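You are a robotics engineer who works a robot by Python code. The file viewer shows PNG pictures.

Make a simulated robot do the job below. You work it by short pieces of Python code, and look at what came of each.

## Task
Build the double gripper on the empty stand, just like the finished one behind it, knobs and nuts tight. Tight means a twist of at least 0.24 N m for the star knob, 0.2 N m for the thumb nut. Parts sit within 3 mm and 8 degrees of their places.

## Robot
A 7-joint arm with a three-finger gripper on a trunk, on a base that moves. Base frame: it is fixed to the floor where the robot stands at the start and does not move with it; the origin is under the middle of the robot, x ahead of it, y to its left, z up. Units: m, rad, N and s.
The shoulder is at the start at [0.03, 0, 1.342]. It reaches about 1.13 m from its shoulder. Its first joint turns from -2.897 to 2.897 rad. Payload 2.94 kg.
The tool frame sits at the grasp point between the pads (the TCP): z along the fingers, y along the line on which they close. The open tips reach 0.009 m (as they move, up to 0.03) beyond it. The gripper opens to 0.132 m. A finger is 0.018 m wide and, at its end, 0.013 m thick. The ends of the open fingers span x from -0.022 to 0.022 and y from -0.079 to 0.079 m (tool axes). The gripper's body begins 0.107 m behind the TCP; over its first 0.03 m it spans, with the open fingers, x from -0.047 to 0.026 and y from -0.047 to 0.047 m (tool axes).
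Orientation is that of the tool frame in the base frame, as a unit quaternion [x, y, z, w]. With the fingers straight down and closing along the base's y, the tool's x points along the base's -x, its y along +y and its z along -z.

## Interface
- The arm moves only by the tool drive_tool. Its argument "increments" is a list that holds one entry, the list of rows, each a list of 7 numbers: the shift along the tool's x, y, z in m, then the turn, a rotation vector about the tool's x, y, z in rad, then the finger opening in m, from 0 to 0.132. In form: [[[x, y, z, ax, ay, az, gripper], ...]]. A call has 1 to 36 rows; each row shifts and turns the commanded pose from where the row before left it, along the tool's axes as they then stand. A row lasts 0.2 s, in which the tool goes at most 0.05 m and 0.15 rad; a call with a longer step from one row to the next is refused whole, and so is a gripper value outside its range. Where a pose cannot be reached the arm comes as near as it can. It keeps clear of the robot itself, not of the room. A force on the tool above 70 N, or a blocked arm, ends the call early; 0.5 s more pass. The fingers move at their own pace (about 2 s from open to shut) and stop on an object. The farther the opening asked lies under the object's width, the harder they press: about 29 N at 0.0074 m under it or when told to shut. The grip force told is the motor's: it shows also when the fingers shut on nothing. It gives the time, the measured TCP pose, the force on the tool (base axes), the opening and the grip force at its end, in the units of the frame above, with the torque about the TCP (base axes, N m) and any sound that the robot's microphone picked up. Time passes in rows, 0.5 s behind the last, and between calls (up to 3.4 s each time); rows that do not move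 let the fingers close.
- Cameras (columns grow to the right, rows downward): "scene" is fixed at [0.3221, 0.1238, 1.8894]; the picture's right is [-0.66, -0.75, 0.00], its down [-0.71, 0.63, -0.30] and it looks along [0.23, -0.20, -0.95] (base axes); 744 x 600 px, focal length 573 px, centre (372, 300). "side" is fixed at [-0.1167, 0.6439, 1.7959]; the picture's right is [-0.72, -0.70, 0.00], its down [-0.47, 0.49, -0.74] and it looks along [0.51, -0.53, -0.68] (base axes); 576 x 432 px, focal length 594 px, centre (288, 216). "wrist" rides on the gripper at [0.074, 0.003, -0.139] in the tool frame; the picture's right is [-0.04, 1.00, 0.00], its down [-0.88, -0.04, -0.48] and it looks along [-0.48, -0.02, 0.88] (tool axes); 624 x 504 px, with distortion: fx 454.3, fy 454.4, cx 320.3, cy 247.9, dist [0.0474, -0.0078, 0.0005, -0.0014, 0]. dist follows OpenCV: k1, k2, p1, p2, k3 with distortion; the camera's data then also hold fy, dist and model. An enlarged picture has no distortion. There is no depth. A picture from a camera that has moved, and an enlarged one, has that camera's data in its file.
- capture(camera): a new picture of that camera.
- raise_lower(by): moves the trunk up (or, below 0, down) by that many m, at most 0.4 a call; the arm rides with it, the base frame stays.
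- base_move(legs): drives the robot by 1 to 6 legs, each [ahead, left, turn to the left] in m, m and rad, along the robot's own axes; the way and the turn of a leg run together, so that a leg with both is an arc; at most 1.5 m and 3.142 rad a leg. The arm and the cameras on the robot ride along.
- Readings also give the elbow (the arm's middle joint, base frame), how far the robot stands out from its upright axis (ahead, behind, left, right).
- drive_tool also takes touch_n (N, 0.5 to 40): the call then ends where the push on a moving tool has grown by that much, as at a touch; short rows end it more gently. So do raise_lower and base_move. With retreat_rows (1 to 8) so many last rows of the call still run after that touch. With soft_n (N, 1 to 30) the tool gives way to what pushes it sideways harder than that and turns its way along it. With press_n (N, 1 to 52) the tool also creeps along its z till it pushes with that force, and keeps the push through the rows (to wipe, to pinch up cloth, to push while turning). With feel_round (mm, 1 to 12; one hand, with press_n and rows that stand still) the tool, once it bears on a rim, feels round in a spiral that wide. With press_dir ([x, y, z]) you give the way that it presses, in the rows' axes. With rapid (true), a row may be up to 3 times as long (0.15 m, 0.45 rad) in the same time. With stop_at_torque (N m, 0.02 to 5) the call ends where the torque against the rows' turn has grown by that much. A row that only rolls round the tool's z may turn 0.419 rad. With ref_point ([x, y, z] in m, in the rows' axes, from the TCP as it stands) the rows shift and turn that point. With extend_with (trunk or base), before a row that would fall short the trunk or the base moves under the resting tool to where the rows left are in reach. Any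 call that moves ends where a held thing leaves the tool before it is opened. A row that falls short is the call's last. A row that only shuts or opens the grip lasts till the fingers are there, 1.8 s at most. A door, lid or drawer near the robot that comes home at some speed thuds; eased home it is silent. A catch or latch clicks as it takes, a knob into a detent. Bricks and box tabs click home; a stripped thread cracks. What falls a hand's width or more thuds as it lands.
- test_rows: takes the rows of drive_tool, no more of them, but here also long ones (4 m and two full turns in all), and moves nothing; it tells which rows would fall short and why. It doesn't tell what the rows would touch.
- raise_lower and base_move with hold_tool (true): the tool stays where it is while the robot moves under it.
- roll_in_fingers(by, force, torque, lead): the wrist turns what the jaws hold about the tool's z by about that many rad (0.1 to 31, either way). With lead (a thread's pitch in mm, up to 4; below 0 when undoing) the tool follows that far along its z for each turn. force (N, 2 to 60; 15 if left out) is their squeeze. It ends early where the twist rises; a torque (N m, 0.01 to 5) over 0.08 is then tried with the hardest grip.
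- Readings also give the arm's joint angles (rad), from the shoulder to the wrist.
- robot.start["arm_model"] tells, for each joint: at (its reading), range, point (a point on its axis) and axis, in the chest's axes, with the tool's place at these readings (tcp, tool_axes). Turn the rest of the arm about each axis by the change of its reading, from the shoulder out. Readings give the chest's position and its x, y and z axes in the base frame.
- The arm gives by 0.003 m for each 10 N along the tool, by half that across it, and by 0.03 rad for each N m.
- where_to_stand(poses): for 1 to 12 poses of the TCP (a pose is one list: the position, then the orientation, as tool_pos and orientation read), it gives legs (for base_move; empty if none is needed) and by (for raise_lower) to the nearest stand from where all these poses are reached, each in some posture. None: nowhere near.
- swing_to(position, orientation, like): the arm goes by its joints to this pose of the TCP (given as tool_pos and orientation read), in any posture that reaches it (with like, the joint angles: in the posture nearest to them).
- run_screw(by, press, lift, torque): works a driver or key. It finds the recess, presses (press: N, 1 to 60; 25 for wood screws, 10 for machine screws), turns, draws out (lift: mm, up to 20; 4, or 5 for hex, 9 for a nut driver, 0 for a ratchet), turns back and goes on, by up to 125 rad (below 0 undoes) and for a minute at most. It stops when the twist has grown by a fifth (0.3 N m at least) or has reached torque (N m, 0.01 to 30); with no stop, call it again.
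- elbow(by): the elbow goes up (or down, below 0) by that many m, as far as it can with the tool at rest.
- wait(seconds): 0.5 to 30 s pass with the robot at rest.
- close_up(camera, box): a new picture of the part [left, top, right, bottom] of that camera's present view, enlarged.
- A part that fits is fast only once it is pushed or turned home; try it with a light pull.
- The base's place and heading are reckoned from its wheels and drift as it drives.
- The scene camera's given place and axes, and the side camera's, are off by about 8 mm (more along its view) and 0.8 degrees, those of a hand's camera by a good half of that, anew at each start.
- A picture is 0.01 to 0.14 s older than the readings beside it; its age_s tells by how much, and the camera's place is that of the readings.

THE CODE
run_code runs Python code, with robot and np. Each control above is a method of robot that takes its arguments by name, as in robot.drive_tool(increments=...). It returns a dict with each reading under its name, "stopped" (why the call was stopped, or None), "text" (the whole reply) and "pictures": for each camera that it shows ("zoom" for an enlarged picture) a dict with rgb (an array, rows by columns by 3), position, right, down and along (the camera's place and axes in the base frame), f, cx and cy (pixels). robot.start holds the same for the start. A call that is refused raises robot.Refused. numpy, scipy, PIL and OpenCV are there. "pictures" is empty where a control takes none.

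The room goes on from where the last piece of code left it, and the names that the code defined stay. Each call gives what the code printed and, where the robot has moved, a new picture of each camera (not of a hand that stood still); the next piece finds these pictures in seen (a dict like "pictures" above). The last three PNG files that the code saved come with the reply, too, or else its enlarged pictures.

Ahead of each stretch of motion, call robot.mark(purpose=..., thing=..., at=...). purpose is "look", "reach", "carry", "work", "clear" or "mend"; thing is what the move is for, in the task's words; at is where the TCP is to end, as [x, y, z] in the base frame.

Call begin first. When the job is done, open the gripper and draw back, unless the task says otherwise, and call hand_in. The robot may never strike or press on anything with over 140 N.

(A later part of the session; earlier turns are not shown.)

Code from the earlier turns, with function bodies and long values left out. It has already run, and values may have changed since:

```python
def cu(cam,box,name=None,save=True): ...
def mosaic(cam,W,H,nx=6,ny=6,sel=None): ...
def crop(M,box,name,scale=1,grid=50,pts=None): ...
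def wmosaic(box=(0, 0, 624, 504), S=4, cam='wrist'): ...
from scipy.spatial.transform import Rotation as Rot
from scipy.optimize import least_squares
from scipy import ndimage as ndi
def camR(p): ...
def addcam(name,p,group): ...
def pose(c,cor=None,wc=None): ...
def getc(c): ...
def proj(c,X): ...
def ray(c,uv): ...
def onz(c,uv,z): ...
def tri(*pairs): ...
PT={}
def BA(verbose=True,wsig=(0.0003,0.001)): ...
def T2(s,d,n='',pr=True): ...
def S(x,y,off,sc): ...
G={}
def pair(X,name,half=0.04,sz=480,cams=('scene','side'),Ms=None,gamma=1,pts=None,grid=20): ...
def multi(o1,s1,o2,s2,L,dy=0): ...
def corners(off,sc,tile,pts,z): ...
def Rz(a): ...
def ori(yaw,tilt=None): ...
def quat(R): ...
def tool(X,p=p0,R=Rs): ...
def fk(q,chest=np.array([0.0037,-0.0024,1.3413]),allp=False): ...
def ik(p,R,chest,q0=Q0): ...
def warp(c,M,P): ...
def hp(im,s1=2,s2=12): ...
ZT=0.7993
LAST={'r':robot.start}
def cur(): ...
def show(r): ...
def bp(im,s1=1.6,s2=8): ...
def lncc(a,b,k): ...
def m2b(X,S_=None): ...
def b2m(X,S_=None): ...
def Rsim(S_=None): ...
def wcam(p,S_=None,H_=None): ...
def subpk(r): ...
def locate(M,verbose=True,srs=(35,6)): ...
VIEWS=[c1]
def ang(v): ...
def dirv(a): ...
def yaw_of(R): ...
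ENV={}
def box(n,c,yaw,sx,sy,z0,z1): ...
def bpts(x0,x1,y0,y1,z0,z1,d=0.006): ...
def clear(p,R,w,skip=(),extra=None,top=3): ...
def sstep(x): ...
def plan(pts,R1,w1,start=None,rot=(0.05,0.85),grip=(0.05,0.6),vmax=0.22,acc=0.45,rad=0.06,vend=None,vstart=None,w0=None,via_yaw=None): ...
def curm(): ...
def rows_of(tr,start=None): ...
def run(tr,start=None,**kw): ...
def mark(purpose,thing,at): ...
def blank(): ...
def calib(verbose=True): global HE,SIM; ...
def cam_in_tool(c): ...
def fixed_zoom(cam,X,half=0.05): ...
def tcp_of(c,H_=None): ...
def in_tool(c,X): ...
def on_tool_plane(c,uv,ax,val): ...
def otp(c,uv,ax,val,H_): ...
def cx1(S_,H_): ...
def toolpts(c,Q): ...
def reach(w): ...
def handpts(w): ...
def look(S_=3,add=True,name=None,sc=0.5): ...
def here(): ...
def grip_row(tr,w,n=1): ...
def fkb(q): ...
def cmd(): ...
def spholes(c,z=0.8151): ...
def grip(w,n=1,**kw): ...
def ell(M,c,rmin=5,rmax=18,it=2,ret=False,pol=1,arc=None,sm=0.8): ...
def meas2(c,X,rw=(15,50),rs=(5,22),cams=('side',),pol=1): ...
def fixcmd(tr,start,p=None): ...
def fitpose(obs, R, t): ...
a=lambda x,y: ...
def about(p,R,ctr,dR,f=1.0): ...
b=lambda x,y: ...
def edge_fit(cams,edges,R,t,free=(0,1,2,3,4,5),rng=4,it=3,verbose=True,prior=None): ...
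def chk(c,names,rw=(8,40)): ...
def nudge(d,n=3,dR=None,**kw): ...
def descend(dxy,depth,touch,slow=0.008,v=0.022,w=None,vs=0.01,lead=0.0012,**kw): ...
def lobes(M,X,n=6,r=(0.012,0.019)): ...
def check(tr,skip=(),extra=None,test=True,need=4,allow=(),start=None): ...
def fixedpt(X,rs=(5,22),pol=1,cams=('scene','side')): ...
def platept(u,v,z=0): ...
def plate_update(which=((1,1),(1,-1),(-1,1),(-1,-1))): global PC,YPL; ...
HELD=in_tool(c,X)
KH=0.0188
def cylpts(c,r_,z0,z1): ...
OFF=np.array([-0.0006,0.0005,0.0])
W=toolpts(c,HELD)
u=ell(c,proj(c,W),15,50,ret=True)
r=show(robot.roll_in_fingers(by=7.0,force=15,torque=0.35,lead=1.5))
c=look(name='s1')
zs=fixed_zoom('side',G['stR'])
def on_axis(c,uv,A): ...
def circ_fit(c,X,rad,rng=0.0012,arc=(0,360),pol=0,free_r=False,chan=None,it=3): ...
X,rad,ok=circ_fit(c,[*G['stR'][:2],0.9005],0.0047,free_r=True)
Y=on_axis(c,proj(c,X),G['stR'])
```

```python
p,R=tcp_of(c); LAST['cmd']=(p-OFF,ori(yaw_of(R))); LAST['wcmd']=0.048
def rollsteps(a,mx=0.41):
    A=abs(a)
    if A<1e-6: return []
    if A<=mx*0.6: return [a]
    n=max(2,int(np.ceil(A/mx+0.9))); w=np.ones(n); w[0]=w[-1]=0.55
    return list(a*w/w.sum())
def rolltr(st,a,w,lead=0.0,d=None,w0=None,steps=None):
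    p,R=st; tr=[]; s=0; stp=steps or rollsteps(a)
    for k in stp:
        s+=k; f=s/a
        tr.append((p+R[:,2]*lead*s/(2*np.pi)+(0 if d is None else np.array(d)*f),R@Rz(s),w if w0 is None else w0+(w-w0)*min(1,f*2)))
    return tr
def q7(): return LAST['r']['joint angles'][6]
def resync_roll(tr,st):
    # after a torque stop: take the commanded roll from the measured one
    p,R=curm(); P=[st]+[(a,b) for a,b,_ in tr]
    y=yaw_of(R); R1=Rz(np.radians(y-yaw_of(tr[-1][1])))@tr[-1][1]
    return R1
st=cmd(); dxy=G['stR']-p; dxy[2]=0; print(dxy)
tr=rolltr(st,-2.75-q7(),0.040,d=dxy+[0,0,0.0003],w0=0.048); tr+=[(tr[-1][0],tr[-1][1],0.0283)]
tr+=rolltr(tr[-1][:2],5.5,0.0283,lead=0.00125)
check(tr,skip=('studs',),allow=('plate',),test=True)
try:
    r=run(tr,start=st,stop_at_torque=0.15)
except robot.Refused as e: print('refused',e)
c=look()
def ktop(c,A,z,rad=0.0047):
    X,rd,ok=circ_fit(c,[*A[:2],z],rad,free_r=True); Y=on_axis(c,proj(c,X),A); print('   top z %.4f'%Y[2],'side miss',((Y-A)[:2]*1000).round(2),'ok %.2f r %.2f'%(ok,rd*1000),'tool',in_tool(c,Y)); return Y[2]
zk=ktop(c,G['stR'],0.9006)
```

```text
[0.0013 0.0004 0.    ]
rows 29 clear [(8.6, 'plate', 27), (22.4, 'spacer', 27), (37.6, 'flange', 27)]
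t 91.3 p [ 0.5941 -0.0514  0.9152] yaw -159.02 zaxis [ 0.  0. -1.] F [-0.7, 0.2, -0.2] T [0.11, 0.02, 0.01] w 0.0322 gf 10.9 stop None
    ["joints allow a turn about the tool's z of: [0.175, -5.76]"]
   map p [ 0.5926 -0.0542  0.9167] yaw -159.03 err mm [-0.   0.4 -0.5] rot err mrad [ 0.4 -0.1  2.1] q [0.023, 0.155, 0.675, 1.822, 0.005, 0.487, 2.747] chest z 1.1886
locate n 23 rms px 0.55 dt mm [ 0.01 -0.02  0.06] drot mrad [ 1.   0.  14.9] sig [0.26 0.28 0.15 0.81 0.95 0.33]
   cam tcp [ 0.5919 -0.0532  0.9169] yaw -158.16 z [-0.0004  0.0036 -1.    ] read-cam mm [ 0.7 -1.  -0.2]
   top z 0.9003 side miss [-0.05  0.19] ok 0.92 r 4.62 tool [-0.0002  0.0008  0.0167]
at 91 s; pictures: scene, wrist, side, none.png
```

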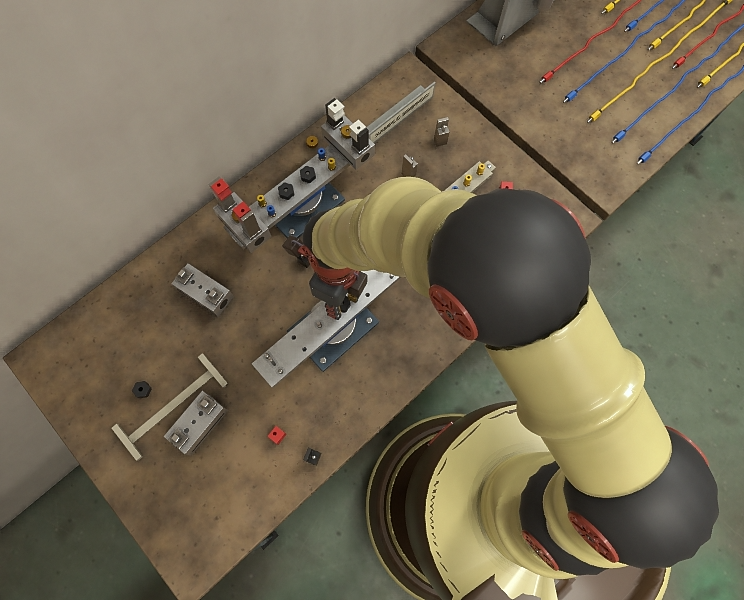

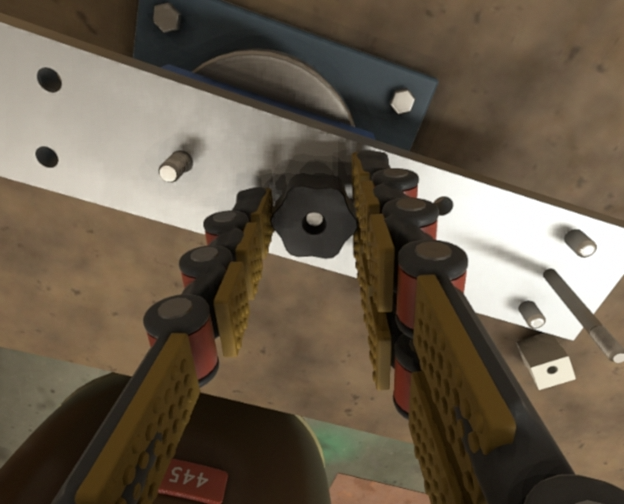

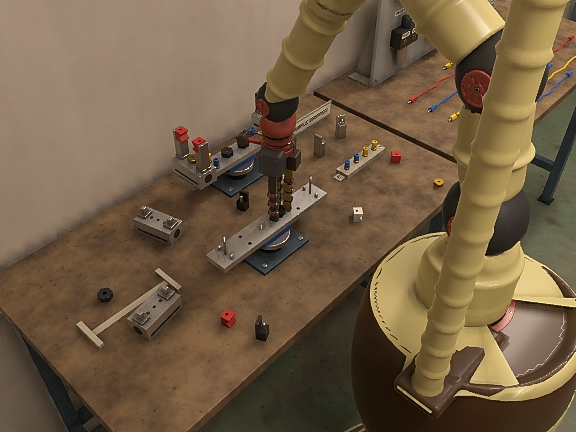

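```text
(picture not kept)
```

```python
VIEWS.pop()
def stroke(qa,qb,w_open,w_close,lead,tq,mx=0.41,d=None):
    st=cmd(); tr=[(st[0],st[1],w_open)]
    qn=-np.radians(yaw_of(st[1]))-LAST['r']['joint angles'][0]
    tr+=rolltr(st,qa-qn,w_open,d=d); tr+=[(tr[-1][0],tr[-1][1],w_close)]
    s2=tr[-1][:2]; tr+=rolltr(s2,qb-qa,w_close,lead=lead,steps=rollsteps(qb-qa,mx))
    r=run(tr,start=st,stop_at_torque=tq)
    if r['stopped']:
        y=yaw_of(curm()[1]); a=(np.radians(yaw_of(s2[1])-y)+0.3)%(2*np.pi)-0.3
        LAST['cmd']=(s2[0]+s2[1][:,2]*lead*a/(2*np.pi),s2[1]@Rz(a)); print('   rolled',round(a,2))
    return r
for i in range(4):
    r=stroke(-2.75,2.75,0.040,0.0283,0.0013,0.15)
    if r['stopped']: break
    c=look(add=False); zk=ktop(c,G['stR'],zk-0.0011)
print(r['text'])
c=look(add=False); zk=ktop(c,G['stR'],zk-0.0005)
```

```text
t 99.4 p [ 0.5929 -0.0508  0.9152] yaw -159.02 zaxis [ 0.0004 -0.002  -1.    ] F [-1.4, 0.5, 1.4] T [0.08, 0.1, -0.05] w 0.0315 gf 10.2 stop None
    ["joints allow a turn about the tool's z of: [0.175, -5.76]"]
   map p [ 0.5914 -0.0536  0.9167] yaw -159.03 err mm [-1.2  1.   0.6] rot err mrad [-1.6 -0.5 -2.6] q [0.021, 0.152, 0.686, 1.815, -0.002, 0.485, 2.754] chest z 1.1893
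locate n 24 rms px 0.61 dt mm [0.53 1.01 0.33] drot mrad [0.6 3.5 4.3] sig [0.29 0.28 0.17 0.82 1.06 0.35]
   cam tcp [ 0.5919 -0.0532  0.9157] yaw -158.68 z [-0.0032  0.0005 -1.    ] read-cam mm [-0.5 -0.5  1. ]
   top z 0.8993 side miss [-0.04  0.14] ok 0.89 r 4.62 tool [-0.0001  0.0008  0.0164]
t 107.5 p [ 0.5933 -0.0523  0.9139] yaw -159.15 zaxis [-0.0027  0.0036 -1.    ] F [-1.4, 0.4, 1.7] T [-0.05, 0.03, 0.06] w 0.0321 gf 11.2 stop None
    ["joints allow a turn about the tool's z of: [0.175, -5.76]"]
   map p [ 0.5918 -0.0551  0.9154] yaw -159.16 err mm [-0.8 -0.5  0.4] rot err mrad [ 3.9  2.6 -6.9] q [0.024, 0.15, 0.691, 1.812, 0.009, 0.485, 2.742] chest z 1.1893
locate n 23 rms px 0.64 dt mm [-0.38  0.73 -0.1 ] drot mrad [-2.6  1.8 12.4] sig [0.37 0.34 0.2  1.11 1.39 0.37]
   cam tcp [ 0.5915 -0.0534  0.9147] yaw -158.23 z [-0.0014  0.0017 -1.    ] read-cam mm [ 0.4 -1.7  0.7]
   top z 0.8984 side miss [-0.04  0.14] ok 0.74 r 4.61 tool [0.0003 0.0007 0.0163]
t 113.9 p [ 0.5943 -0.0518  0.912 ] yaw 45.90 zaxis [ 0.0016 -0.0037 -1.    ] F [-0.9, -1.6, -0.1] T [-0.01, 0.02, -0.13] w 0.0317 gf 11.4 stop stopped in row 24: the torque grew by the amount asked; the commanded pose is now the measured one
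    ["joints allow a turn about the tool's z of: [3.84, -2.094]", 'stopped in row 24: the torque grew by the amount asked; the commanded pose is now the measured one']
   map p [ 0.5928 -0.0546  0.9135] yaw 45.89 err mm [ 0.2 -0.  -0.3] rot err mrad [    1.3    -5.  -2708.2] q [0.021, 0.147, 0.702, 1.806, -0.009, 0.482, -0.819] chest z 1.1883
   rolled 1.92
t: 113.9
tool_pos: [0.5943, -0.0518, 0.912]
orientation: [-0.39, 0.921, -0.002, 0.0]
wrist_force: [-0.9, -1.6, -0.1]
wrist_torque: [-0.01, 0.02, -0.13]
gripper_width: 0.0317
gripper_force: 11.4
joint angles: [0.021, 0.147, 0.702, 1.806, -0.009, 0.482, -0.819]
elbow: [0.3582, -0.0467, 1.5312]
joints allow a turn about the tool's z of: [3.84, -2.094]
trunk travel left (down, up): [-0.254, 0.286]
robot x, y, heading: [0.1023, -0.0396, -0.004]
stands out: [0.545, 0.299, 0.272, 0.27]
chest position: [0.1059, -0.04, 1.1883]
chest axes: [[1.0, -0.0027, -0.0043], [0.0027, 1.0, -0.0006], [0.0043, 0.0006, 1.0]]
stopped in row 24: the torque grew by the amount asked; the commanded pose is now the measured one
locate n 67 rms px 0.38 dt mm [-1.36  1.38 -0.28] drot mrad [-1.4 -3.1 -7.8] sig [0.06 0.06 0.03 0.18 0.19 0.09]
   cam tcp [ 0.5928 -0.0544  0.913 ] yaw 45.50 z [ 0.0031 -0.0053 -1.    ] read-cam mm [ 0.  -0.2  0.5]
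   top z 0.8983 side miss [ 0.26 -0.33] ok 0.61 r 4.30 tool [0.0003 0.0004 0.0148]
at 114 s; pictures: scene, wrist, side, none.png
```

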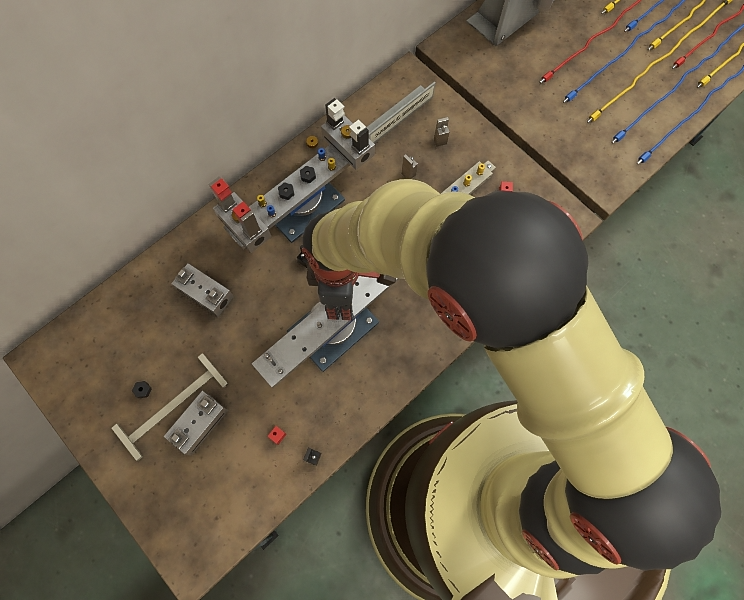

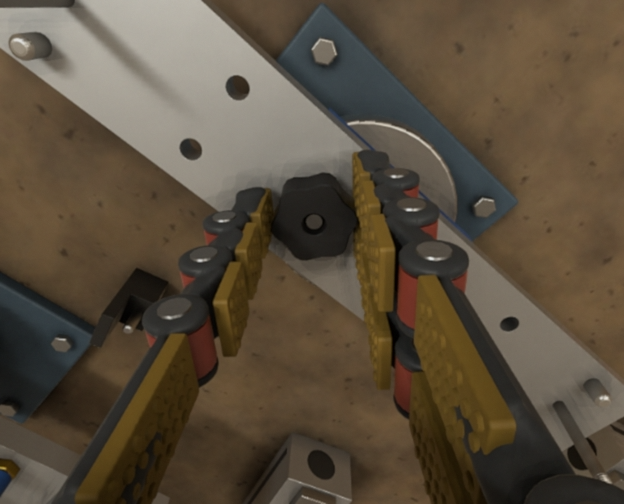

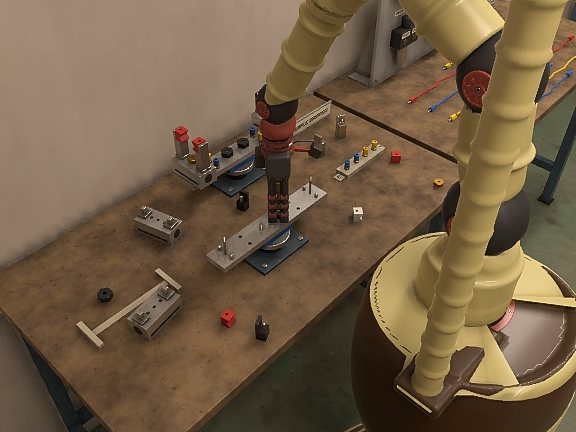

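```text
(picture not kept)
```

```python
def resync():
    p,R=here(); LAST['cmd']=(p-OFF,R)
resync()
r=grip(0.023)
t0=r['wrist_torque'][2]
st=cmd(); tr=rolltr(st,0.6,0.023,lead=0.001,steps=[0.04]*15)
r=run(tr,start=st,stop_at_torque=0.36-t0)
print(r['text'])
```

```text
t 114.7 p [ 0.5942 -0.0518  0.912 ] yaw 46.31 zaxis [ 0.0024 -0.0055 -1.    ] F [1.7, -1.7, -0.2] T [-0.07, -0.03, -0.05] w 0.0317 gf 26.7 stop None
    ['mean force: [0.8, -1.85, 0.27]', "joints allow a turn about the tool's z of: [3.84, -2.094]"]
   map p [ 0.5927 -0.0546  0.9135] yaw 46.30 err mm [-0.7  0.3  0.5] rot err mrad [ 0.1  0.7 14. ] q [0.021, 0.147, 0.702, 1.806, -0.01, 0.48, -0.824] chest z 1.1883
t 115.7 p [ 0.5943 -0.0518  0.912 ] yaw 44.05 zaxis [ 0.0023 -0.0056 -1.    ] F [1.8, -2.3, 0.3] T [-0.01, -0.01, -0.27] w 0.0317 gf 26.6 stop stopped in row 3: the torque grew by the amount asked; the commanded pose is now the measured one
    ["joints allow a turn about the tool's z of: [3.665, -2.094]", 'stopped in row 3: the torque grew by the amount asked; the commanded pose is now the measured one']
   map p [ 0.5928 -0.0546  0.9135] yaw 44.04 err mm [-0.6  0.3  0.6] rot err mrad [ -1.5   3.7 574.6] q [0.019, 0.147, 0.702, 1.806, -0.012, 0.482, -0.78] chest z 1.1883
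t: 115.7
tool_pos: [0.5943, -0.0518, 0.912]
orientation: [-0.375, 0.927, -0.003, 0.0]
wrist_force: [1.8, -2.3, 0.3]
wrist_torque: [-0.01, -0.01, -0.27]
gripper_width: 0.0317
gripper_force: 26.6
joint angles: [0.019, 0.147, 0.702, 1.806, -0.012, 0.482, -0.78]
elbow: [0.3582, -0.0467, 1.5312]
joints allow a turn about the tool's z of: [3.665, -2.094]
trunk travel left (down, up): [-0.254, 0.286]
robot x, y, heading: [0.1023, -0.0396, -0.004]
stands out: [0.545, 0.299, 0.272, 0.27]
chest position: [0.1061, -0.0401, 1.1883]
chest axes: [[1.0, -0.0027, -0.0045], [0.0027, 1.0, -0.0005], [0.0045, 0.0005, 1.0]]
stopped in row 3: the torque grew by the amount asked; the commanded pose is now the measured one
at 116 s; pictures: scene, wrist, side
```

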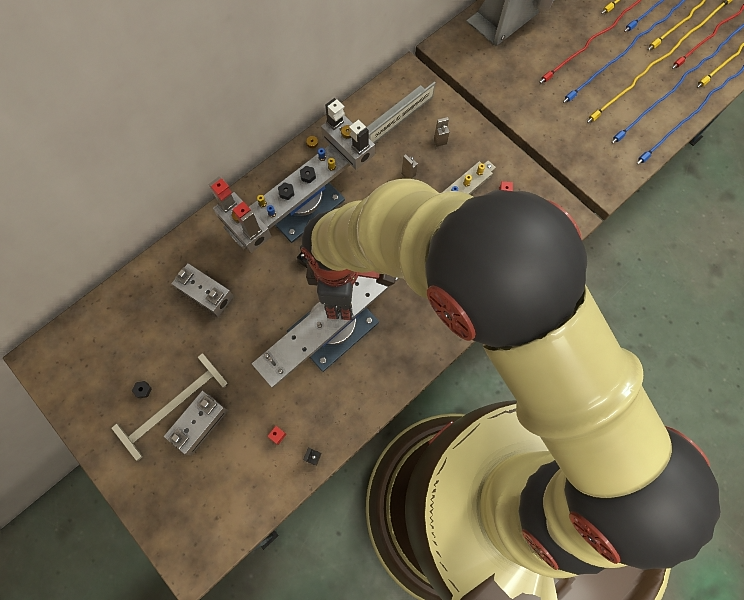

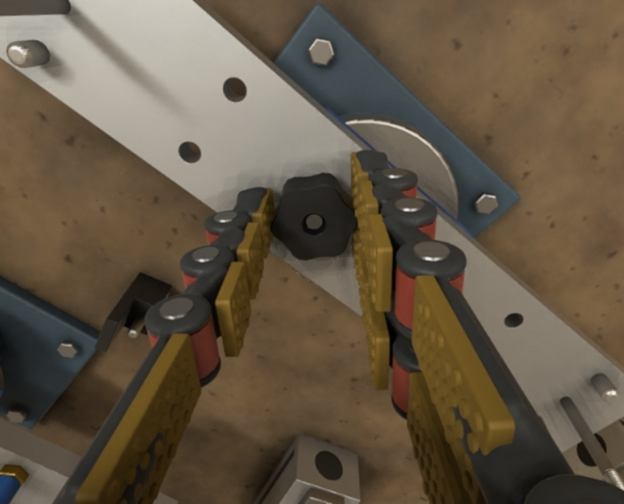

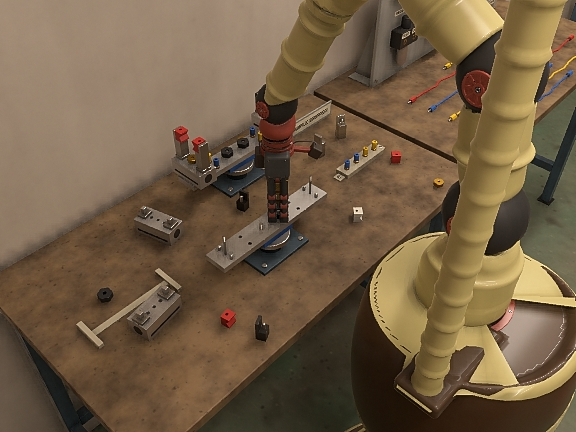

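```python
resync()
def snug(target,step0=0.03,maxn=8,w=None):
    step=step0; T=None
    for i in range(maxn):
        st=cmd(); ww=LAST['wcmd'] if w is None else w; R=st[1]@Rz(step)
        r=run([(st[0],R,ww)]*2,start=st); Tn=r['wrist_torque'][2]; print('   twist',Tn)
        if Tn>=target: return Tn
        step=float(np.clip((target+0.04-Tn)*0.06,0.012,0.06))
    return Tn
snug(0.34)
```

```text
t 116.1 p [ 0.5943 -0.0518  0.9119] yaw 43.80 zaxis [ 0.0011 -0.0082 -1.    ] F [0.9, -2.2, 0.9] T [-0.01, -0.04, 0.33] w 0.0317 gf 26.4 stop None
    ["joints allow a turn about the tool's z of: [3.665, -2.094]"]
   map p [ 0.5928 -0.0546  0.9134] yaw 43.79 err mm [-0.6  0.5 -0.1] rot err mrad [-2.7  1.3 25.5] q [0.019, 0.147, 0.702, 1.805, -0.012, 0.482, -0.775] chest z 1.1883
   twist 0.33
t 116.7 p [ 0.5943 -0.0518  0.9119] yaw 43.43 zaxis [ 0.0004 -0.0063 -1.    ] F [-0.5, 0.5, 2.3] T [0.01, 0.0, 0.46] w 0.0317 gf 26.8 stop None
    ["joints allow a turn about the tool's z of: [3.665, -2.269]"]
   map p [ 0.5928 -0.0546  0.9134] yaw 43.43 err mm [-0.6  0.5 -0.1] rot err mrad [-0.8  2.1 31.2] q [0.021, 0.15, 0.702, 1.803, -0.012, 0.485, -0.77] chest z 1.1894
   twist 0.46
at 117 s; pictures: scene, wrist, side
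```

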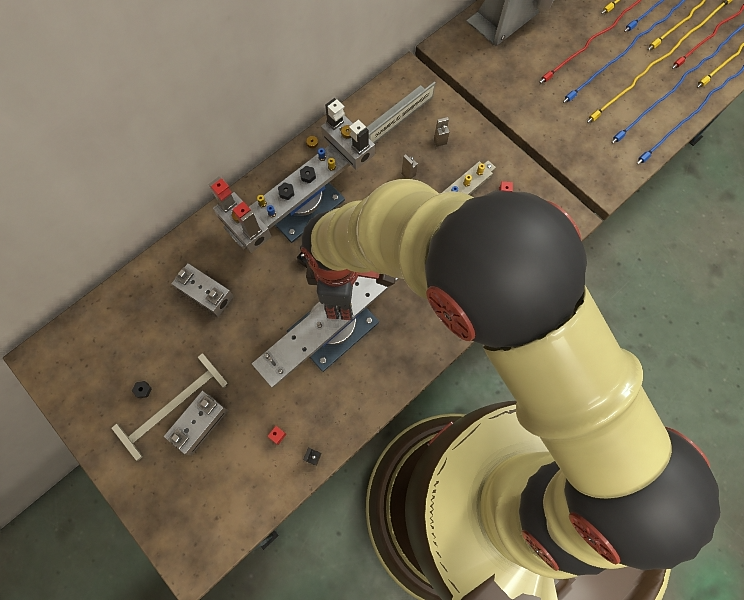

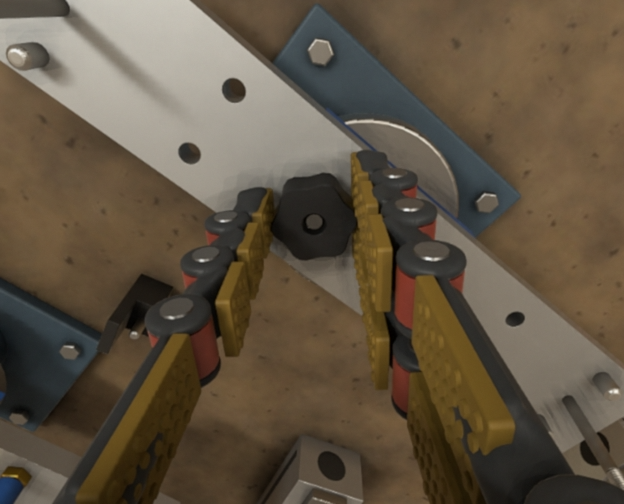

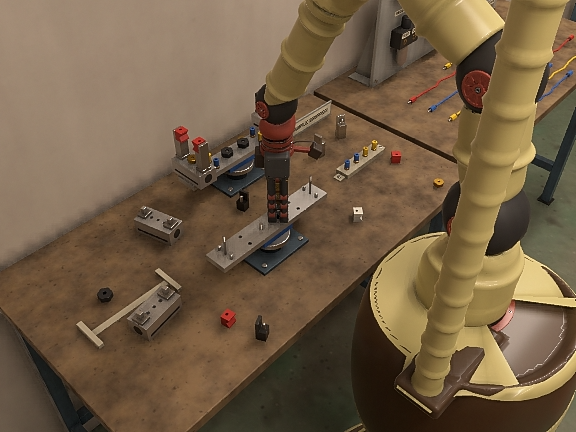

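```python
ENV.pop('H'); box('Hbar',(0.6745,0.305),1.1,0.016,0.2,ZT,0.807); box('HeL',(0.671,0.405),1.1,0.084,0.014,ZT,0.81); box('HeR',(0.675,0.206),1.1,0.084,0.014,ZT,0.81)
ENV.pop('studs'); box('studL',G['stL'],0,0.008,0.008,0.879,0.8955)
def cyl(n,c,r_,z0,z1):
    for i in range(3): box(n+'_%d'%i,c,30*i,2*r_*np.cos(np.radians(45))*1.0+0.0035,2*r_*np.cos(np.radians(45))+0.0035,z0,z1)
CYL={}
_clear=clear
def clear(p,R,w,skip=(),extra=None,top=3):
    out=_clear(p,R,w,skip,extra,top); P=handpts(w)
    if extra is not None: P=np.vstack([P,extra])
    P=P@R.T+p
    for n,(c_,r_,z0,z1) in CYL.items():
        if n in skip: continue
        q=np.c_[np.hypot(P[:,0]-c_[0],P[:,1]-c_[1])-r_,np.abs(P[:,2]-(z0+z1)/2)-(z1-z0)/2]; d=np.linalg.norm(np.maximum(q,0),axis=1)+np.minimum(q.max(1),0); out.append((round(float(d.min())*1000,1),n))
    return sorted(out)[:top]
CYL['knobR']=(G['stR'],0.0163,0.879,0.898)
for n,r_,z in(('k1',0.0163,0.818),('nut1',0.0128,0.815),('nut2',0.0128,0.815),('y1',0.0068,0.839),('y2',0.0068,0.839),('b1',0.0068,0.839),('b2',0.0068,0.839)): ENV.pop(n); CYL[n]=(PT[n],r_,ZT,z)
def release(w,thing,dz=0.0):
    st=cmd(); mark('clear',thing,st[0]); return run([(st[0]+[0,0,dz],st[1],w)],start=st)
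def travel(hv,R1,w1,up,purpose,thing,at,down=0.05,rad=(0.045,0.035),extra=None,skip=(),allow=(),via=(),rot=(0.15,0.8),grip=(0.25,0.75),vmax=0.22,vend=None,need=4,dry=False,**kw):
    st=cmd(); pts=[np.array([st[0][0],st[0][1],up])]+[np.array(v) for v in via]+[hv+[0,0,down],hv]
    rd=[rad[0]]+[0.08]*len(via)+[rad[1]]
    tr=plan(pts,R1,w1,start=st,rad=rd,rot=rot,grip=grip,vmax=vmax,vend=vend,**kw)
    check(tr,extra=extra,skip=skip,allow=allow,need=need)
    if dry: return tr
    mark(purpose,thing,at); return run(tr,start=st)
def down_grip(name,tgt,R1,w_open,w_grip,rw,allow=(),tol=0.002,off=None):
    global c
    st=cmd(); off=here()[0]-st[0] if off is None else off
    tr=plan([tgt-off*[0.7,0.7,1]],R1,w_open,start=st,vmax=0.06,acc=0.2,grip=(0,0.3),rot=(0,0.5)); check(tr,allow=(name,)+tuple(allow),test=False,need=2)
    run(tr,start=st)
    c=look(add=False); X=chk(c,[name],rw)[0]; assert np.linalg.norm(X-PT[name])<tol
    r=grip(w_grip); c=look(add=False); X=chk(c,[name],rw)[0]; return in_tool(c,X)
r=release(0.044,'star knob')
tgt=np.array([*PT['k1'][:2],ZT+0.006+0.0297]); hv=tgt+[0,0,0.03]-OFF
r=travel(hv,ori(90),0.044,1.0,'reach','star knob',tgt,down=0.09,rad=(0.05,0.06),skip=('knobR',))
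c=look(); X=chk(c,['k1'],(15,45))[0]; print((here()[0]-cmd()[0])*1000); assert np.linalg.norm(X-PT['k1'])<0.001
HELD=down_grip('k1',tgt,ori(90),0.041,0.0275,(15,50))
```

```text
t 117.7 p [ 0.5932 -0.0525  0.9109] yaw 42.20 zaxis [-0.0034 -0.0078 -1.    ] F [-0.1, -0.3, -0.8] T [0.0, 0.01, -0.04] w 0.0444 gf 0.1 stop None
    ['mean force: [-0.5, -0.06, 0.91]', "joints allow a turn about the tool's z of: [3.665, -2.269]"]
   map p [ 0.5917 -0.0553  0.9124] yaw 42.19 err mm [-1.7 -0.2 -1.1] rot err mrad [-2.2  5.7  9.7] q [0.019, 0.15, 0.702, 1.801, -0.014, 0.485, -0.749] chest z 1.1894
rows 16 clear [(12.2, 'studL', 0), (13.0, 'plate', 0), (17.9, 'k1', 15), (26.6, 'plate_sL', 6), (26.8, 'spacer', 0)]
t 121.4 p [0.7277 0.3321 0.8633] yaw 90.81 zaxis [-0.0014 -0.0043 -1.    ] F [-0.4, -0.5, -1.0] T [0.02, 0.0, -0.01] w 0.0444 gf 0.0 stop None
    ["joints allow a turn about the tool's z of: [4.014, -1.92]"]
   map p [0.7261 0.3288 0.8651] yaw 90.80 err mm [-6.9  1.3  0.1] rot err mrad [-3.9  1.3 14. ] q [-0.562, 0.737, 0.469, 1.145, -0.003, 0.785, -1.023] chest z 1.1902
locate n 39 rms px 0.46 dt mm [-0.07 -0.49  0.01] drot mrad [-0.7  1.1 -0.3] sig [0.06 0.08 0.07 0.41 0.21 0.13]
   cam tcp [0.726  0.3303 0.8632] yaw 90.81 z [-0.0003 -0.0046 -1.    ] read-cam mm [ 0.2 -1.5  1.9]
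   k1 [ 0.08 -0.03] tool [ 0.0022 -0.0065  0.0452] ok 0.83 a 31.4
[-7.0441  2.7686 -1.8025]
rows 5 clear [(-0.6, 'k1', 4), (7.5, 'table', 4), (21.1, 'Hbar', 3)]
t 122.8 p [0.7327 0.3317 0.8338] yaw 90.81 zaxis [-0.0014 -0.0043 -1.    ] F [0.0, -0.1, 0.2] T [0.0, 0.03, 0.01] w 0.0413 gf 0.1 stop None
    ["joints allow a turn about the tool's z of: [4.014, -1.92]"]
   map p [0.7311 0.3284 0.8356] yaw 90.80 err mm [-6.2  2.4 -1.2] rot err mrad [-3.9  1.3 14. ] q [-0.559, 0.789, 0.471, 1.112, -0.003, 0.764, -1.026] chest z 1.1902
locate n 32 rms px 0.46 dt mm [-1.28  1.27  0.6 ] drot mrad [-0.4 -0.2 -0.2] sig [0.07 0.06 0.06 0.36 0.26 0.16]
   cam tcp [0.7307 0.3297 0.8359] yaw 90.78 z [-0.0004 -0.0041 -1.    ] read-cam mm [ 0.4 -1.3 -0.3]
   k1 [-2.24  0.5 ] tool [0.0011 0.0006 0.0178] ok 0.88 a 35.3
Traceback (most recent call last):
  File "code64", line 38, in <module>
    HELD=down_grip('k1',tgt,ori(90),0.041,0.0275,(15,50))
  File "code64", line 32, in down_grip
    c=look(add=False); X=chk(c,[name],rw)[0]; assert np.linalg.norm(X-PT[name])<tol
                                                     ^^^^^^^^^^^^^^^^^^^^^^^^^^^^^^
AssertionError
at 123 s; pictures: scene, wrist, side, none.png
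```

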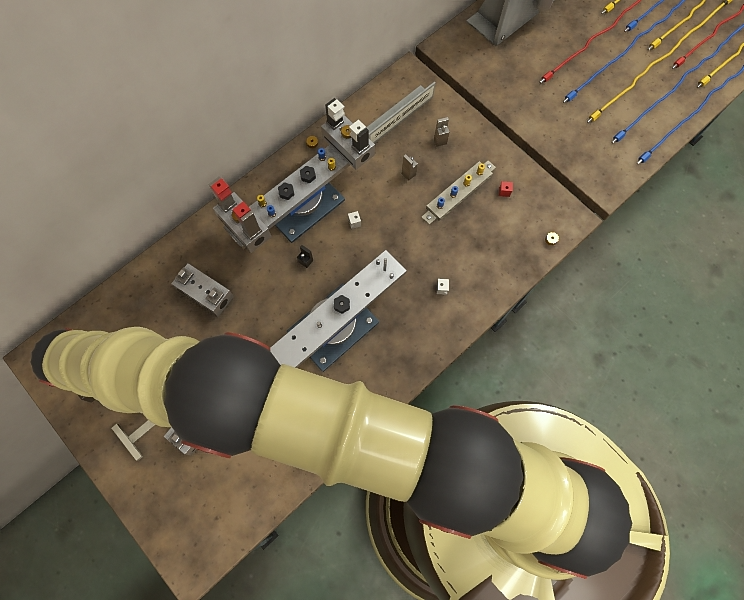

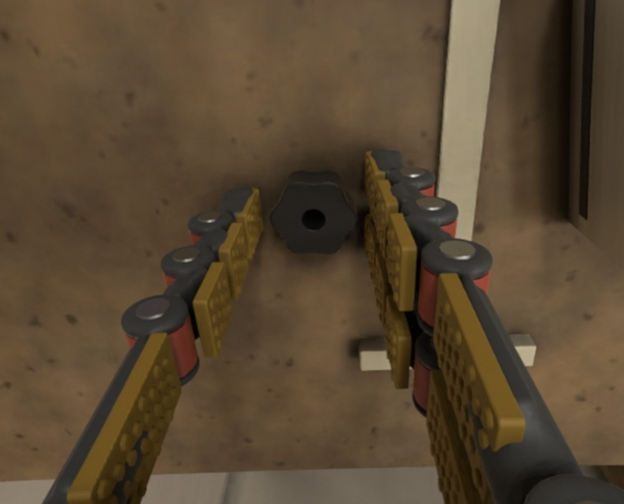

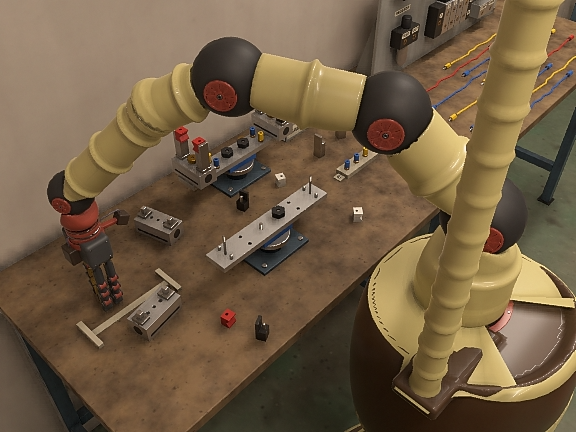

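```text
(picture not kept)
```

```python
def sync(alpha=None):
    """blend the commanded-pose estimate toward what the camera measured (free air only)"""
    p,R=here(); pc,Rc=cmd(); e=p-OFF-pc; v=Rot.from_matrix(R@Rc.T).as_rotvec()
    ap=alpha or (1.0 if np.linalg.norm(e)>0.002 else 0.5); ar=alpha or (1.0 if np.linalg.norm(v)>0.009 else 0.35)
    LAST['cmd']=(pc+ap*e,Rot.from_rotvec(ar*v).as_matrix()@Rc); print('   sync',(e*1000).round(1),(v*1000).round(1))
def down_grip(name,tgt,R1,w_open,w_grip,rw,allow=(),tol=0.002,meas=None):
    global c
    sync(); st=cmd(); t2=tgt-OFF; h=st[0][2]-t2[2]
    tr=plan([t2+[0,0,h*0.65],t2],R1,w_open,start=st,vmax=0.06,acc=0.2,grip=(0,0.3),rot=(0,0.4),rad=h*0.15); check([(p+OFF,R,w) for p,R,w in tr],allow=(name,)+tuple(allow),test=False,need=2)
    run(tr,start=st)
    meas=meas or (lambda c:chk(c,[name],rw)[0])
    c=look(add=False); X=meas(c); assert np.linalg.norm(X-PT[name])<tol
    r=grip(w_grip); c=look(add=False); X=meas(c); return in_tool(c,X)
sync(); PT['k1']=chk(c,['k1'],(15,50))[0]
r=grip(0.0275); c=look(add=False); X=chk(c,['k1'],(15,50))[0]; HELD=in_tool(c,X)
CYL.pop('k1'); extra=cylpts(HELD,0.0163,HELD[2],HELD[2]+KH)
R1=ori(129); hv=G['stL']+[0,0,0.005+KH]-R1@HELD-OFF
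r=travel(hv,R1,0.0275,0.985,'carry','star knob',hv-[0,0,0.016],down=0.06,rad=(0.08,0.035),extra=extra,allow=('table',),vend=(0.012,0.035))
c=look(); W=toolpts(c,HELD); print((W-G['stL'])*1000,(here()[0]-cmd()[0])*1000)
X,rd,ok=circ_fit(c,W,0.0047,free_r=True); print((X-G['stL'])*1000,rd,ok)
```

```text
sync [-6.   3.1 -0.9] [-4.1  0.5 13.7]
   k1 [-2.24  0.5 ] tool [0.0011 0.0006 0.0178] ok 0.88 a 35.3
t 124.1 p [0.7336 0.3307 0.8337] yaw 90.81 zaxis [-0.0014 -0.0043 -1.    ] F [-0.6, -0.2, 0.2] T [-0.01, -0.03, -0.02] w 0.0317 gf 14.0 stop None
    ['mean force: [-0.16, -0.01, 0.05]', "joints allow a turn about the tool's z of: [4.014, -1.92]"]
   map p [0.732  0.3274 0.8355] yaw 90.80 err mm [ 0.7 -1.8 -0.4] rot err mrad [0.3 0.9 0.4] q [-0.557, 0.789, 0.473, 1.114, -0.003, 0.763, -1.026] chest z 1.1902
locate n 33 rms px 0.50 dt mm [-0.2  -0.42 -0.65] drot mrad [-0.5 -1.6  1. ] sig [0.07 0.07 0.07 0.42 0.27 0.19]
   cam tcp [0.7308 0.3287 0.8358] yaw 90.78 z [-0.     -0.0033 -1.    ] read-cam mm [ 1.2 -1.3 -0.3]
   k1 [-0.03 -0.93] tool [0.0011 0.0007 0.0177] ok 0.79 a 35.6
rows 17 clear [(4.8, 'studL', 16), (8.0, 'table', 0), (12.0, 'knobR', 16), (21.3, 'plate', 16), (23.6, 'Hbar', 0)]
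t 127.9 p [0.592  0.0056 0.9348] yaw 129.07 zaxis [-0.0001  0.0045 -1.    ] F [0.7, 0.5, 0.6] T [0.03, 0.03, 0.02] w 0.0317 gf 13.4 stop None
    ["joints allow a turn about the tool's z of: [5.061, -0.698]"]
   map p [0.5906 0.0027 0.9363] yaw 129.07 err mm [-0.7  0.2 -0.5] rot err mrad [ 4.9 -0.   1.2] q [-0.098, 0.105, 0.689, 1.813, 0.012, 0.531, -2.166] chest z 1.1886
locate n 61 rms px 0.37 dt mm [-0.16 -0.42 -0.42] drot mrad [-1.1 -0.2 -0.5] sig [0.08 0.05 0.03 0.16 0.24 0.08]
   cam tcp [0.5903 0.0033 0.9359] yaw 129.01 z [ 0.0001  0.0053 -1.    ] read-cam mm [ 0.2 -0.7  0.4]
[-0.3131  0.4005 22.9023] [-0.9147  0.8057 -0.9128]
[-0.4353  0.6208 22.9023] 0.004649545811687384 0.9333333333333333
at 128 s; pictures: scene, wrist, side, none.png
```

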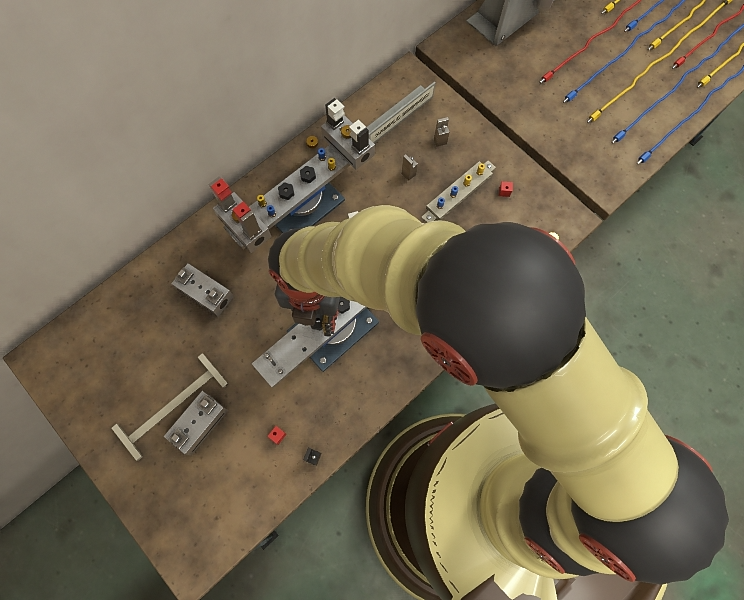

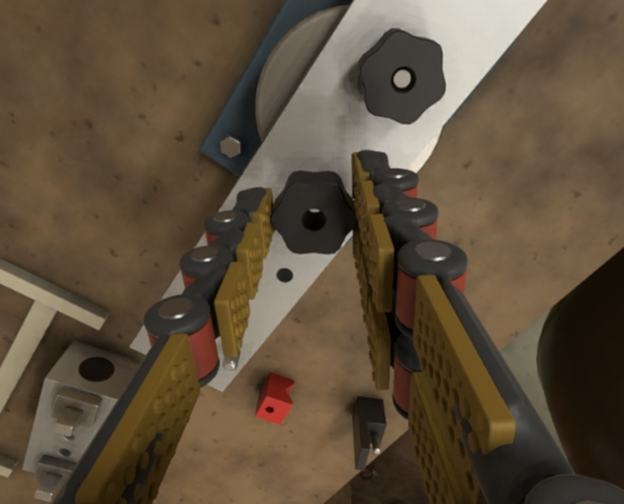

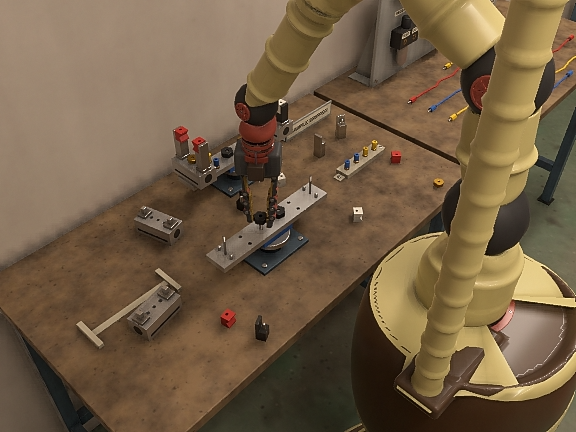

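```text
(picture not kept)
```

```python
sync()
r=descend([0.0002,-0.0004],0.019,4,v=0.015,lead=0.002)
c=look(add=False); W=toolpts(c,HELD); print((W-G['stL'])*1000,'bottom below stud top',(G['stL'][2]-W[2]+KH)*1000)
if r['stopped']: fixcmd(*LAST['tr'])
assert 0.010<G['stL'][2]-W[2]+KH<0.013
def rolltr(st,a,w,lead=0.0,d=None,w0=None,steps=None,ref=(0,0.0005)):
    p,R=st; tr=[]; s=0; stp=steps or rollsteps(a); e=np.array([ref[0],ref[1],0])
    for k in stp:
        s+=k; f=s/a; R2=R@Rz(s)
        tr.append((p+R@e-R2@e+R[:,2]*lead*s/(2*np.pi)+(0 if d is None else np.array(d)*f),R2,w if w0 is None else w0+(w-w0)*min(1,f*2)))
    return tr
mark('work','star knob',cmd()[0]-[0,0,0.005])
st=cmd(); tr=rolltr(st,np.radians(258),0.0275,lead=0.00125,ref=HELD[:2],d=[0,0,-0.0004])
check([(p+OFF,R,w) for p,R,w in tr],skip=('studL',),need=1.5,test=False)
r=run(tr,start=st,stop_at_torque=0.15)
c=look(add=False); zk=ktop(c,G['stL'],W[2]-0.0009)
```

```text
sync [-0.3  0.3 -0.9] [ 5.3 -0.1  0.2]
t 130.1 p [0.5925 0.0046 0.9197] yaw 129.07 zaxis [-0.0001  0.0045 -1.    ] F [-0.9, -0.8, -2.4] T [-0.02, 0.03, 0.04] w 0.0317 gf 13.9 stop stopped in row 9: the force on the tool changed by as much as was asked; the commanded pose now lies on the row's line, as far along as the tool got
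    ["joints allow a turn about the tool's z of: [5.061, -0.698]", "stopped in row 9: the force on the tool changed by as much as was asked; the commanded pose now lies on the row's line, as far along as the tool got"]
   map p [0.5911 0.0017 0.9212] yaw 129.07 err mm [-0.2 -0.6  3.9] rot err mrad [3.  0.  1.1] q [-0.096, 0.131, 0.703, 1.801, 0.012, 0.501, -2.168] chest z 1.1886
locate n 49 rms px 0.38 dt mm [-0.45 -0.89  0.1 ] drot mrad [ 0.9 -0.4  0.3] sig [0.09 0.06 0.03 0.17 0.28 0.1 ]
   cam tcp [0.5907 0.0027 0.9206] yaw 129.06 z [ 0.0002  0.0052 -1.    ] read-cam mm [ 0.4 -1.   0.6]
[ 0.0587 -0.2128  7.6295] bottom below stud top 11.170474895056588
   cmd now [0.5913 0.0023 0.9206]
rows 12 clear [(5.5, 'knobR', 11), (10.6, 'plate', 11), (24.4, 'spacer', 11)]
t 133.0 p [0.5918 0.0039 0.9182] yaw -129.33 zaxis [-0.0044  0.0046 -1.    ] F [-2.6, 7.1, 0.7] T [0.09, -0.02, 0.05] w 0.0317 gf 13.5 stop None
    ["joints allow a turn about the tool's z of: [0.524, -5.236]"]
   map p [0.5904 0.001  0.9197] yaw -129.34 err mm [0.1 0.4 0.4] rot err mrad [ 3.1  4.3 -5.9] q [-0.091, 0.138, 0.695, 1.81, 0.017, 0.497, 2.33] chest z 1.1898
locate n 38 rms px 0.55 dt mm [-1.45  0.36 -1.13] drot mrad [-0.8 -1.  11.3] sig [0.2  0.09 0.08 0.31 0.66 0.19]
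   cam tcp [0.5895 0.001  0.9198] yaw -128.56 z [-0.      0.0069 -1.    ] read-cam mm [ 0.9 -0.  -0. ]
   top z 0.9024 side miss [-0.07  0.08] ok 0.93 r 4.61 tool [0.0013 0.0006 0.0173]
at 133 s; pictures: scene, wrist, side, none.png
```

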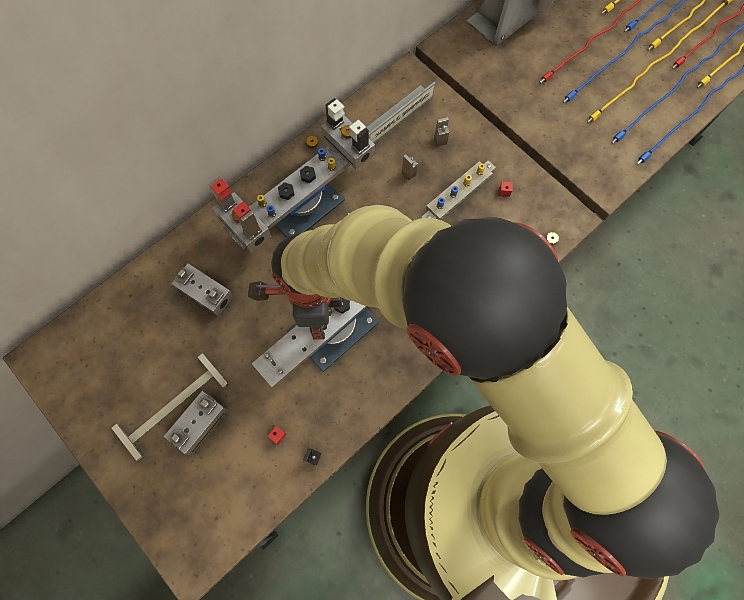

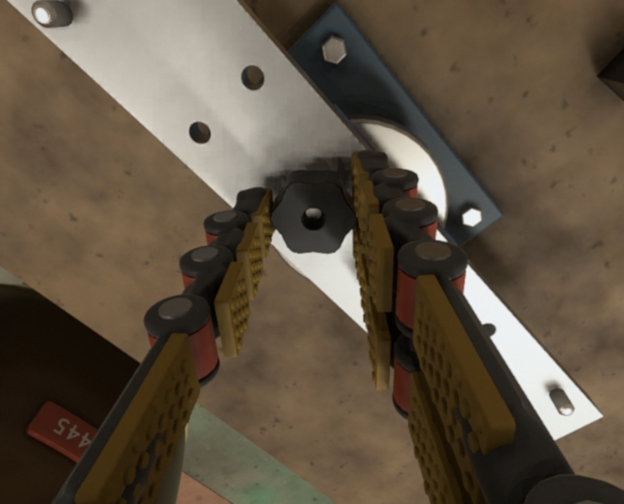

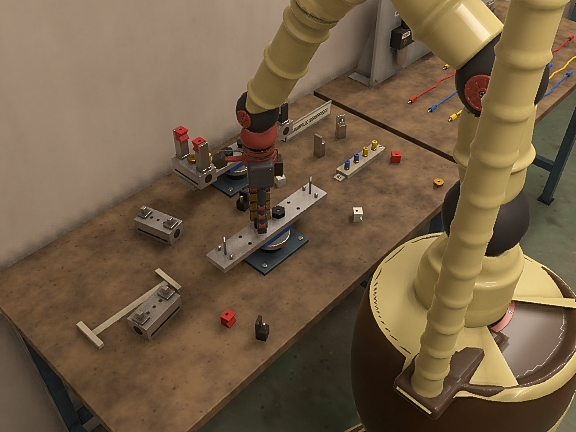

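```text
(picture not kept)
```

```python
def qof(psi): return -np.radians(psi)-LAST['r']['joint angles'][0]
def recentre(A,F=True):
    p,R=here(); d=A-(p+R@[0,0.0005,0]); 
    if F: d=d+np.array(LAST['r']['wrist_force'])*0.00009
    d[2]=0; return d
d=recentre(G['stL']); print(d)
tot=4.5
for i in range(6):
    r=stroke(qof(129),qof(-129),0.039,0.0283,0.00125,0.15,d=d); d=None
    if r['stopped']: break
    tot+=4.5
    c=look(add=False); zk=ktop(c,G['stL'],zk-0.0009)
    if np.hypot(*r['wrist_force'][:2])>4: d=recentre(G['stL'])
    if tot>22: break
print(tot)
```

```text
[0.0007 0.0017 0.    ]
t 140.5 p [0.5917 0.0049 0.9182] yaw -129.07 zaxis [ 0.0028  0.0035 -1.    ] F [-0.9, 2.1, 1.5] T [-0.01, -0.05, 0.05] w 0.0323 gf 11.6 stop None
    ["joints allow a turn about the tool's z of: [0.524, -5.236]"]
   map p [0.5903 0.002  0.9197] yaw -129.08 err mm [-0.7 -0.2  1.3] rot err mrad [ 2.1 -2.8 -1.4] q [-0.096, 0.136, 0.698, 1.808, 0.012, 0.494, 2.334] chest z 1.1891
locate n 34 rms px 0.55 dt mm [ 0.61 -0.11  0.1 ] drot mrad [-0.5  0.3 -0.1] sig [0.21 0.1  0.09 0.33 0.69 0.19]
   cam tcp [0.59   0.0021 0.9195] yaw -128.94 z [ 0.0019  0.0054 -1.    ] read-cam mm [ 0.3 -0.1  0.3]
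   top z 0.9015 side miss [-0.05  0.05] ok 0.94 r 4.60 tool [0.0001 0.0008 0.018 ]
t 147.3 p [0.5929 0.004  0.9163] yaw -129.18 zaxis [-0.0008  0.0063 -1.    ] F [-0.9, 5.0, 0.4] T [0.05, -0.09, 0.08] w 0.0316 gf 10.8 stop None
    ["joints allow a turn about the tool's z of: [0.524, -5.236]"]
   map p [0.5915 0.0011 0.9178] yaw -129.18 err mm [ 0.5 -1.1  0.3] rot err mrad [ 4.8  0.7 -3.2] q [-0.094, 0.141, 0.696, 1.805, 0.017, 0.496, 2.332] chest z 1.1891
locate n 35 rms px 0.49 dt mm [-1.13  0.17  0.61] drot mrad [ 1.9 -2.2 15.8] sig [0.18 0.08 0.07 0.27 0.58 0.17]
   cam tcp [0.5908 0.0026 0.9178] yaw -128.25 z [ 0.0001  0.0083 -1.    ] read-cam mm [ 0.7 -1.5  0. ]
   top z 0.9007 side miss [-0.06  0.06] ok 0.92 r 4.61 tool [-0.0007  0.0005  0.0172]
t 155.2 p [0.5931 0.0043 0.9147] yaw -129.43 zaxis [ 0.0011  0.0071 -1.    ] F [1.5, 3.2, 0.4] T [0.04, -0.06, 0.06] w 0.0316 gf 8.6 stop None
    ["joints allow a turn about the tool's z of: [0.524, -5.236]"]
   map p [0.5917 0.0014 0.9163] yaw -129.44 err mm [ 1.2 -0.8 -0.4] rot err mrad [ 5.7 -1.1 -7.7] q [-0.093, 0.138, 0.702, 1.806, 0.019, 0.489, 2.332] chest z 1.1891
locate n 34 rms px 0.64 dt mm [-0.17  0.8   0.94] drot mrad [-2.9  2.6  3.9] sig [0.26 0.13 0.11 0.44 0.84 0.26]
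   cam tcp [0.591  0.002  0.9169] yaw -129.12 z [-0.0005  0.0052 -1.    ] read-cam mm [ 0.7 -0.6 -0.7]
   top z 0.8998 side miss [-0.08  0.08] ok 0.89 r 4.59 tool [-0.0003 -0.0001  0.0172]
t 162.1 p [0.5926 0.004  0.9136] yaw -128.92 zaxis [ 0.0038  0.0107 -0.9999] F [1.9, 4.0, 0.3] T [0.08, -0.05, 0.05] w 0.033 gf 13.4 stop None
    ["joints allow a turn about the tool's z of: [0.524, -5.236]"]
   map p [0.5912 0.0011 0.9152] yaw -128.93 err mm [ 0.7 -1.1 -0.6] rot err mrad [ 9.2 -3.8  1.3] q [-0.093, 0.145, 0.698, 1.808, 0.021, 0.485, 2.321] chest z 1.1891
locate n 31 rms px 0.47 dt mm [-1.02  0.24  1.06] drot mrad [-0.   0.3  4.6] sig [0.18 0.08 0.07 0.28 0.59 0.17]
   cam tcp [0.5909 0.0019 0.9153] yaw -128.69 z [ 0.0023  0.0093 -1.    ] read-cam mm [ 0.2 -0.8 -0.2]
   top z 0.8990 side miss [-0.07  0.08] ok 0.86 r 4.55 tool [-0.0003 -0.      0.0164]
22.5
at 162 s; pictures: scene, wrist, side, none.png
```

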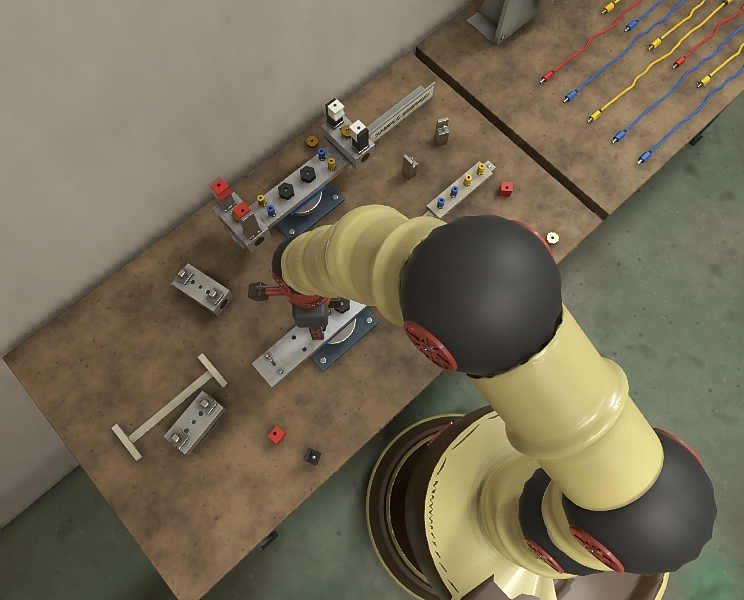

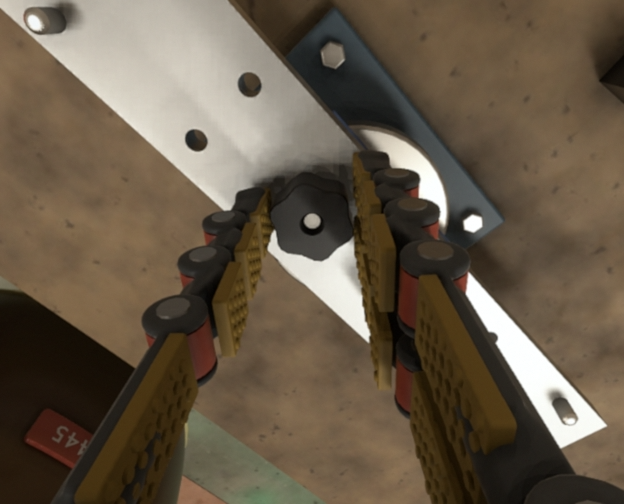

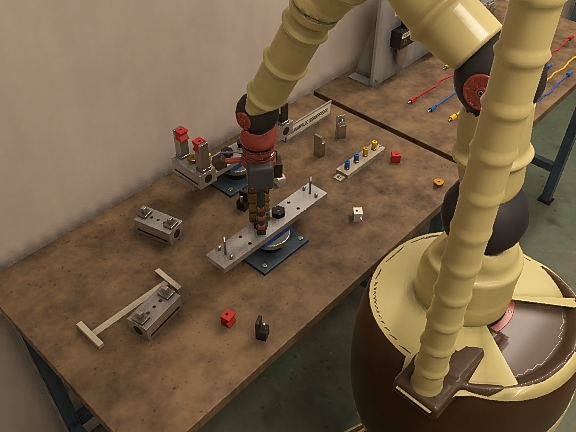

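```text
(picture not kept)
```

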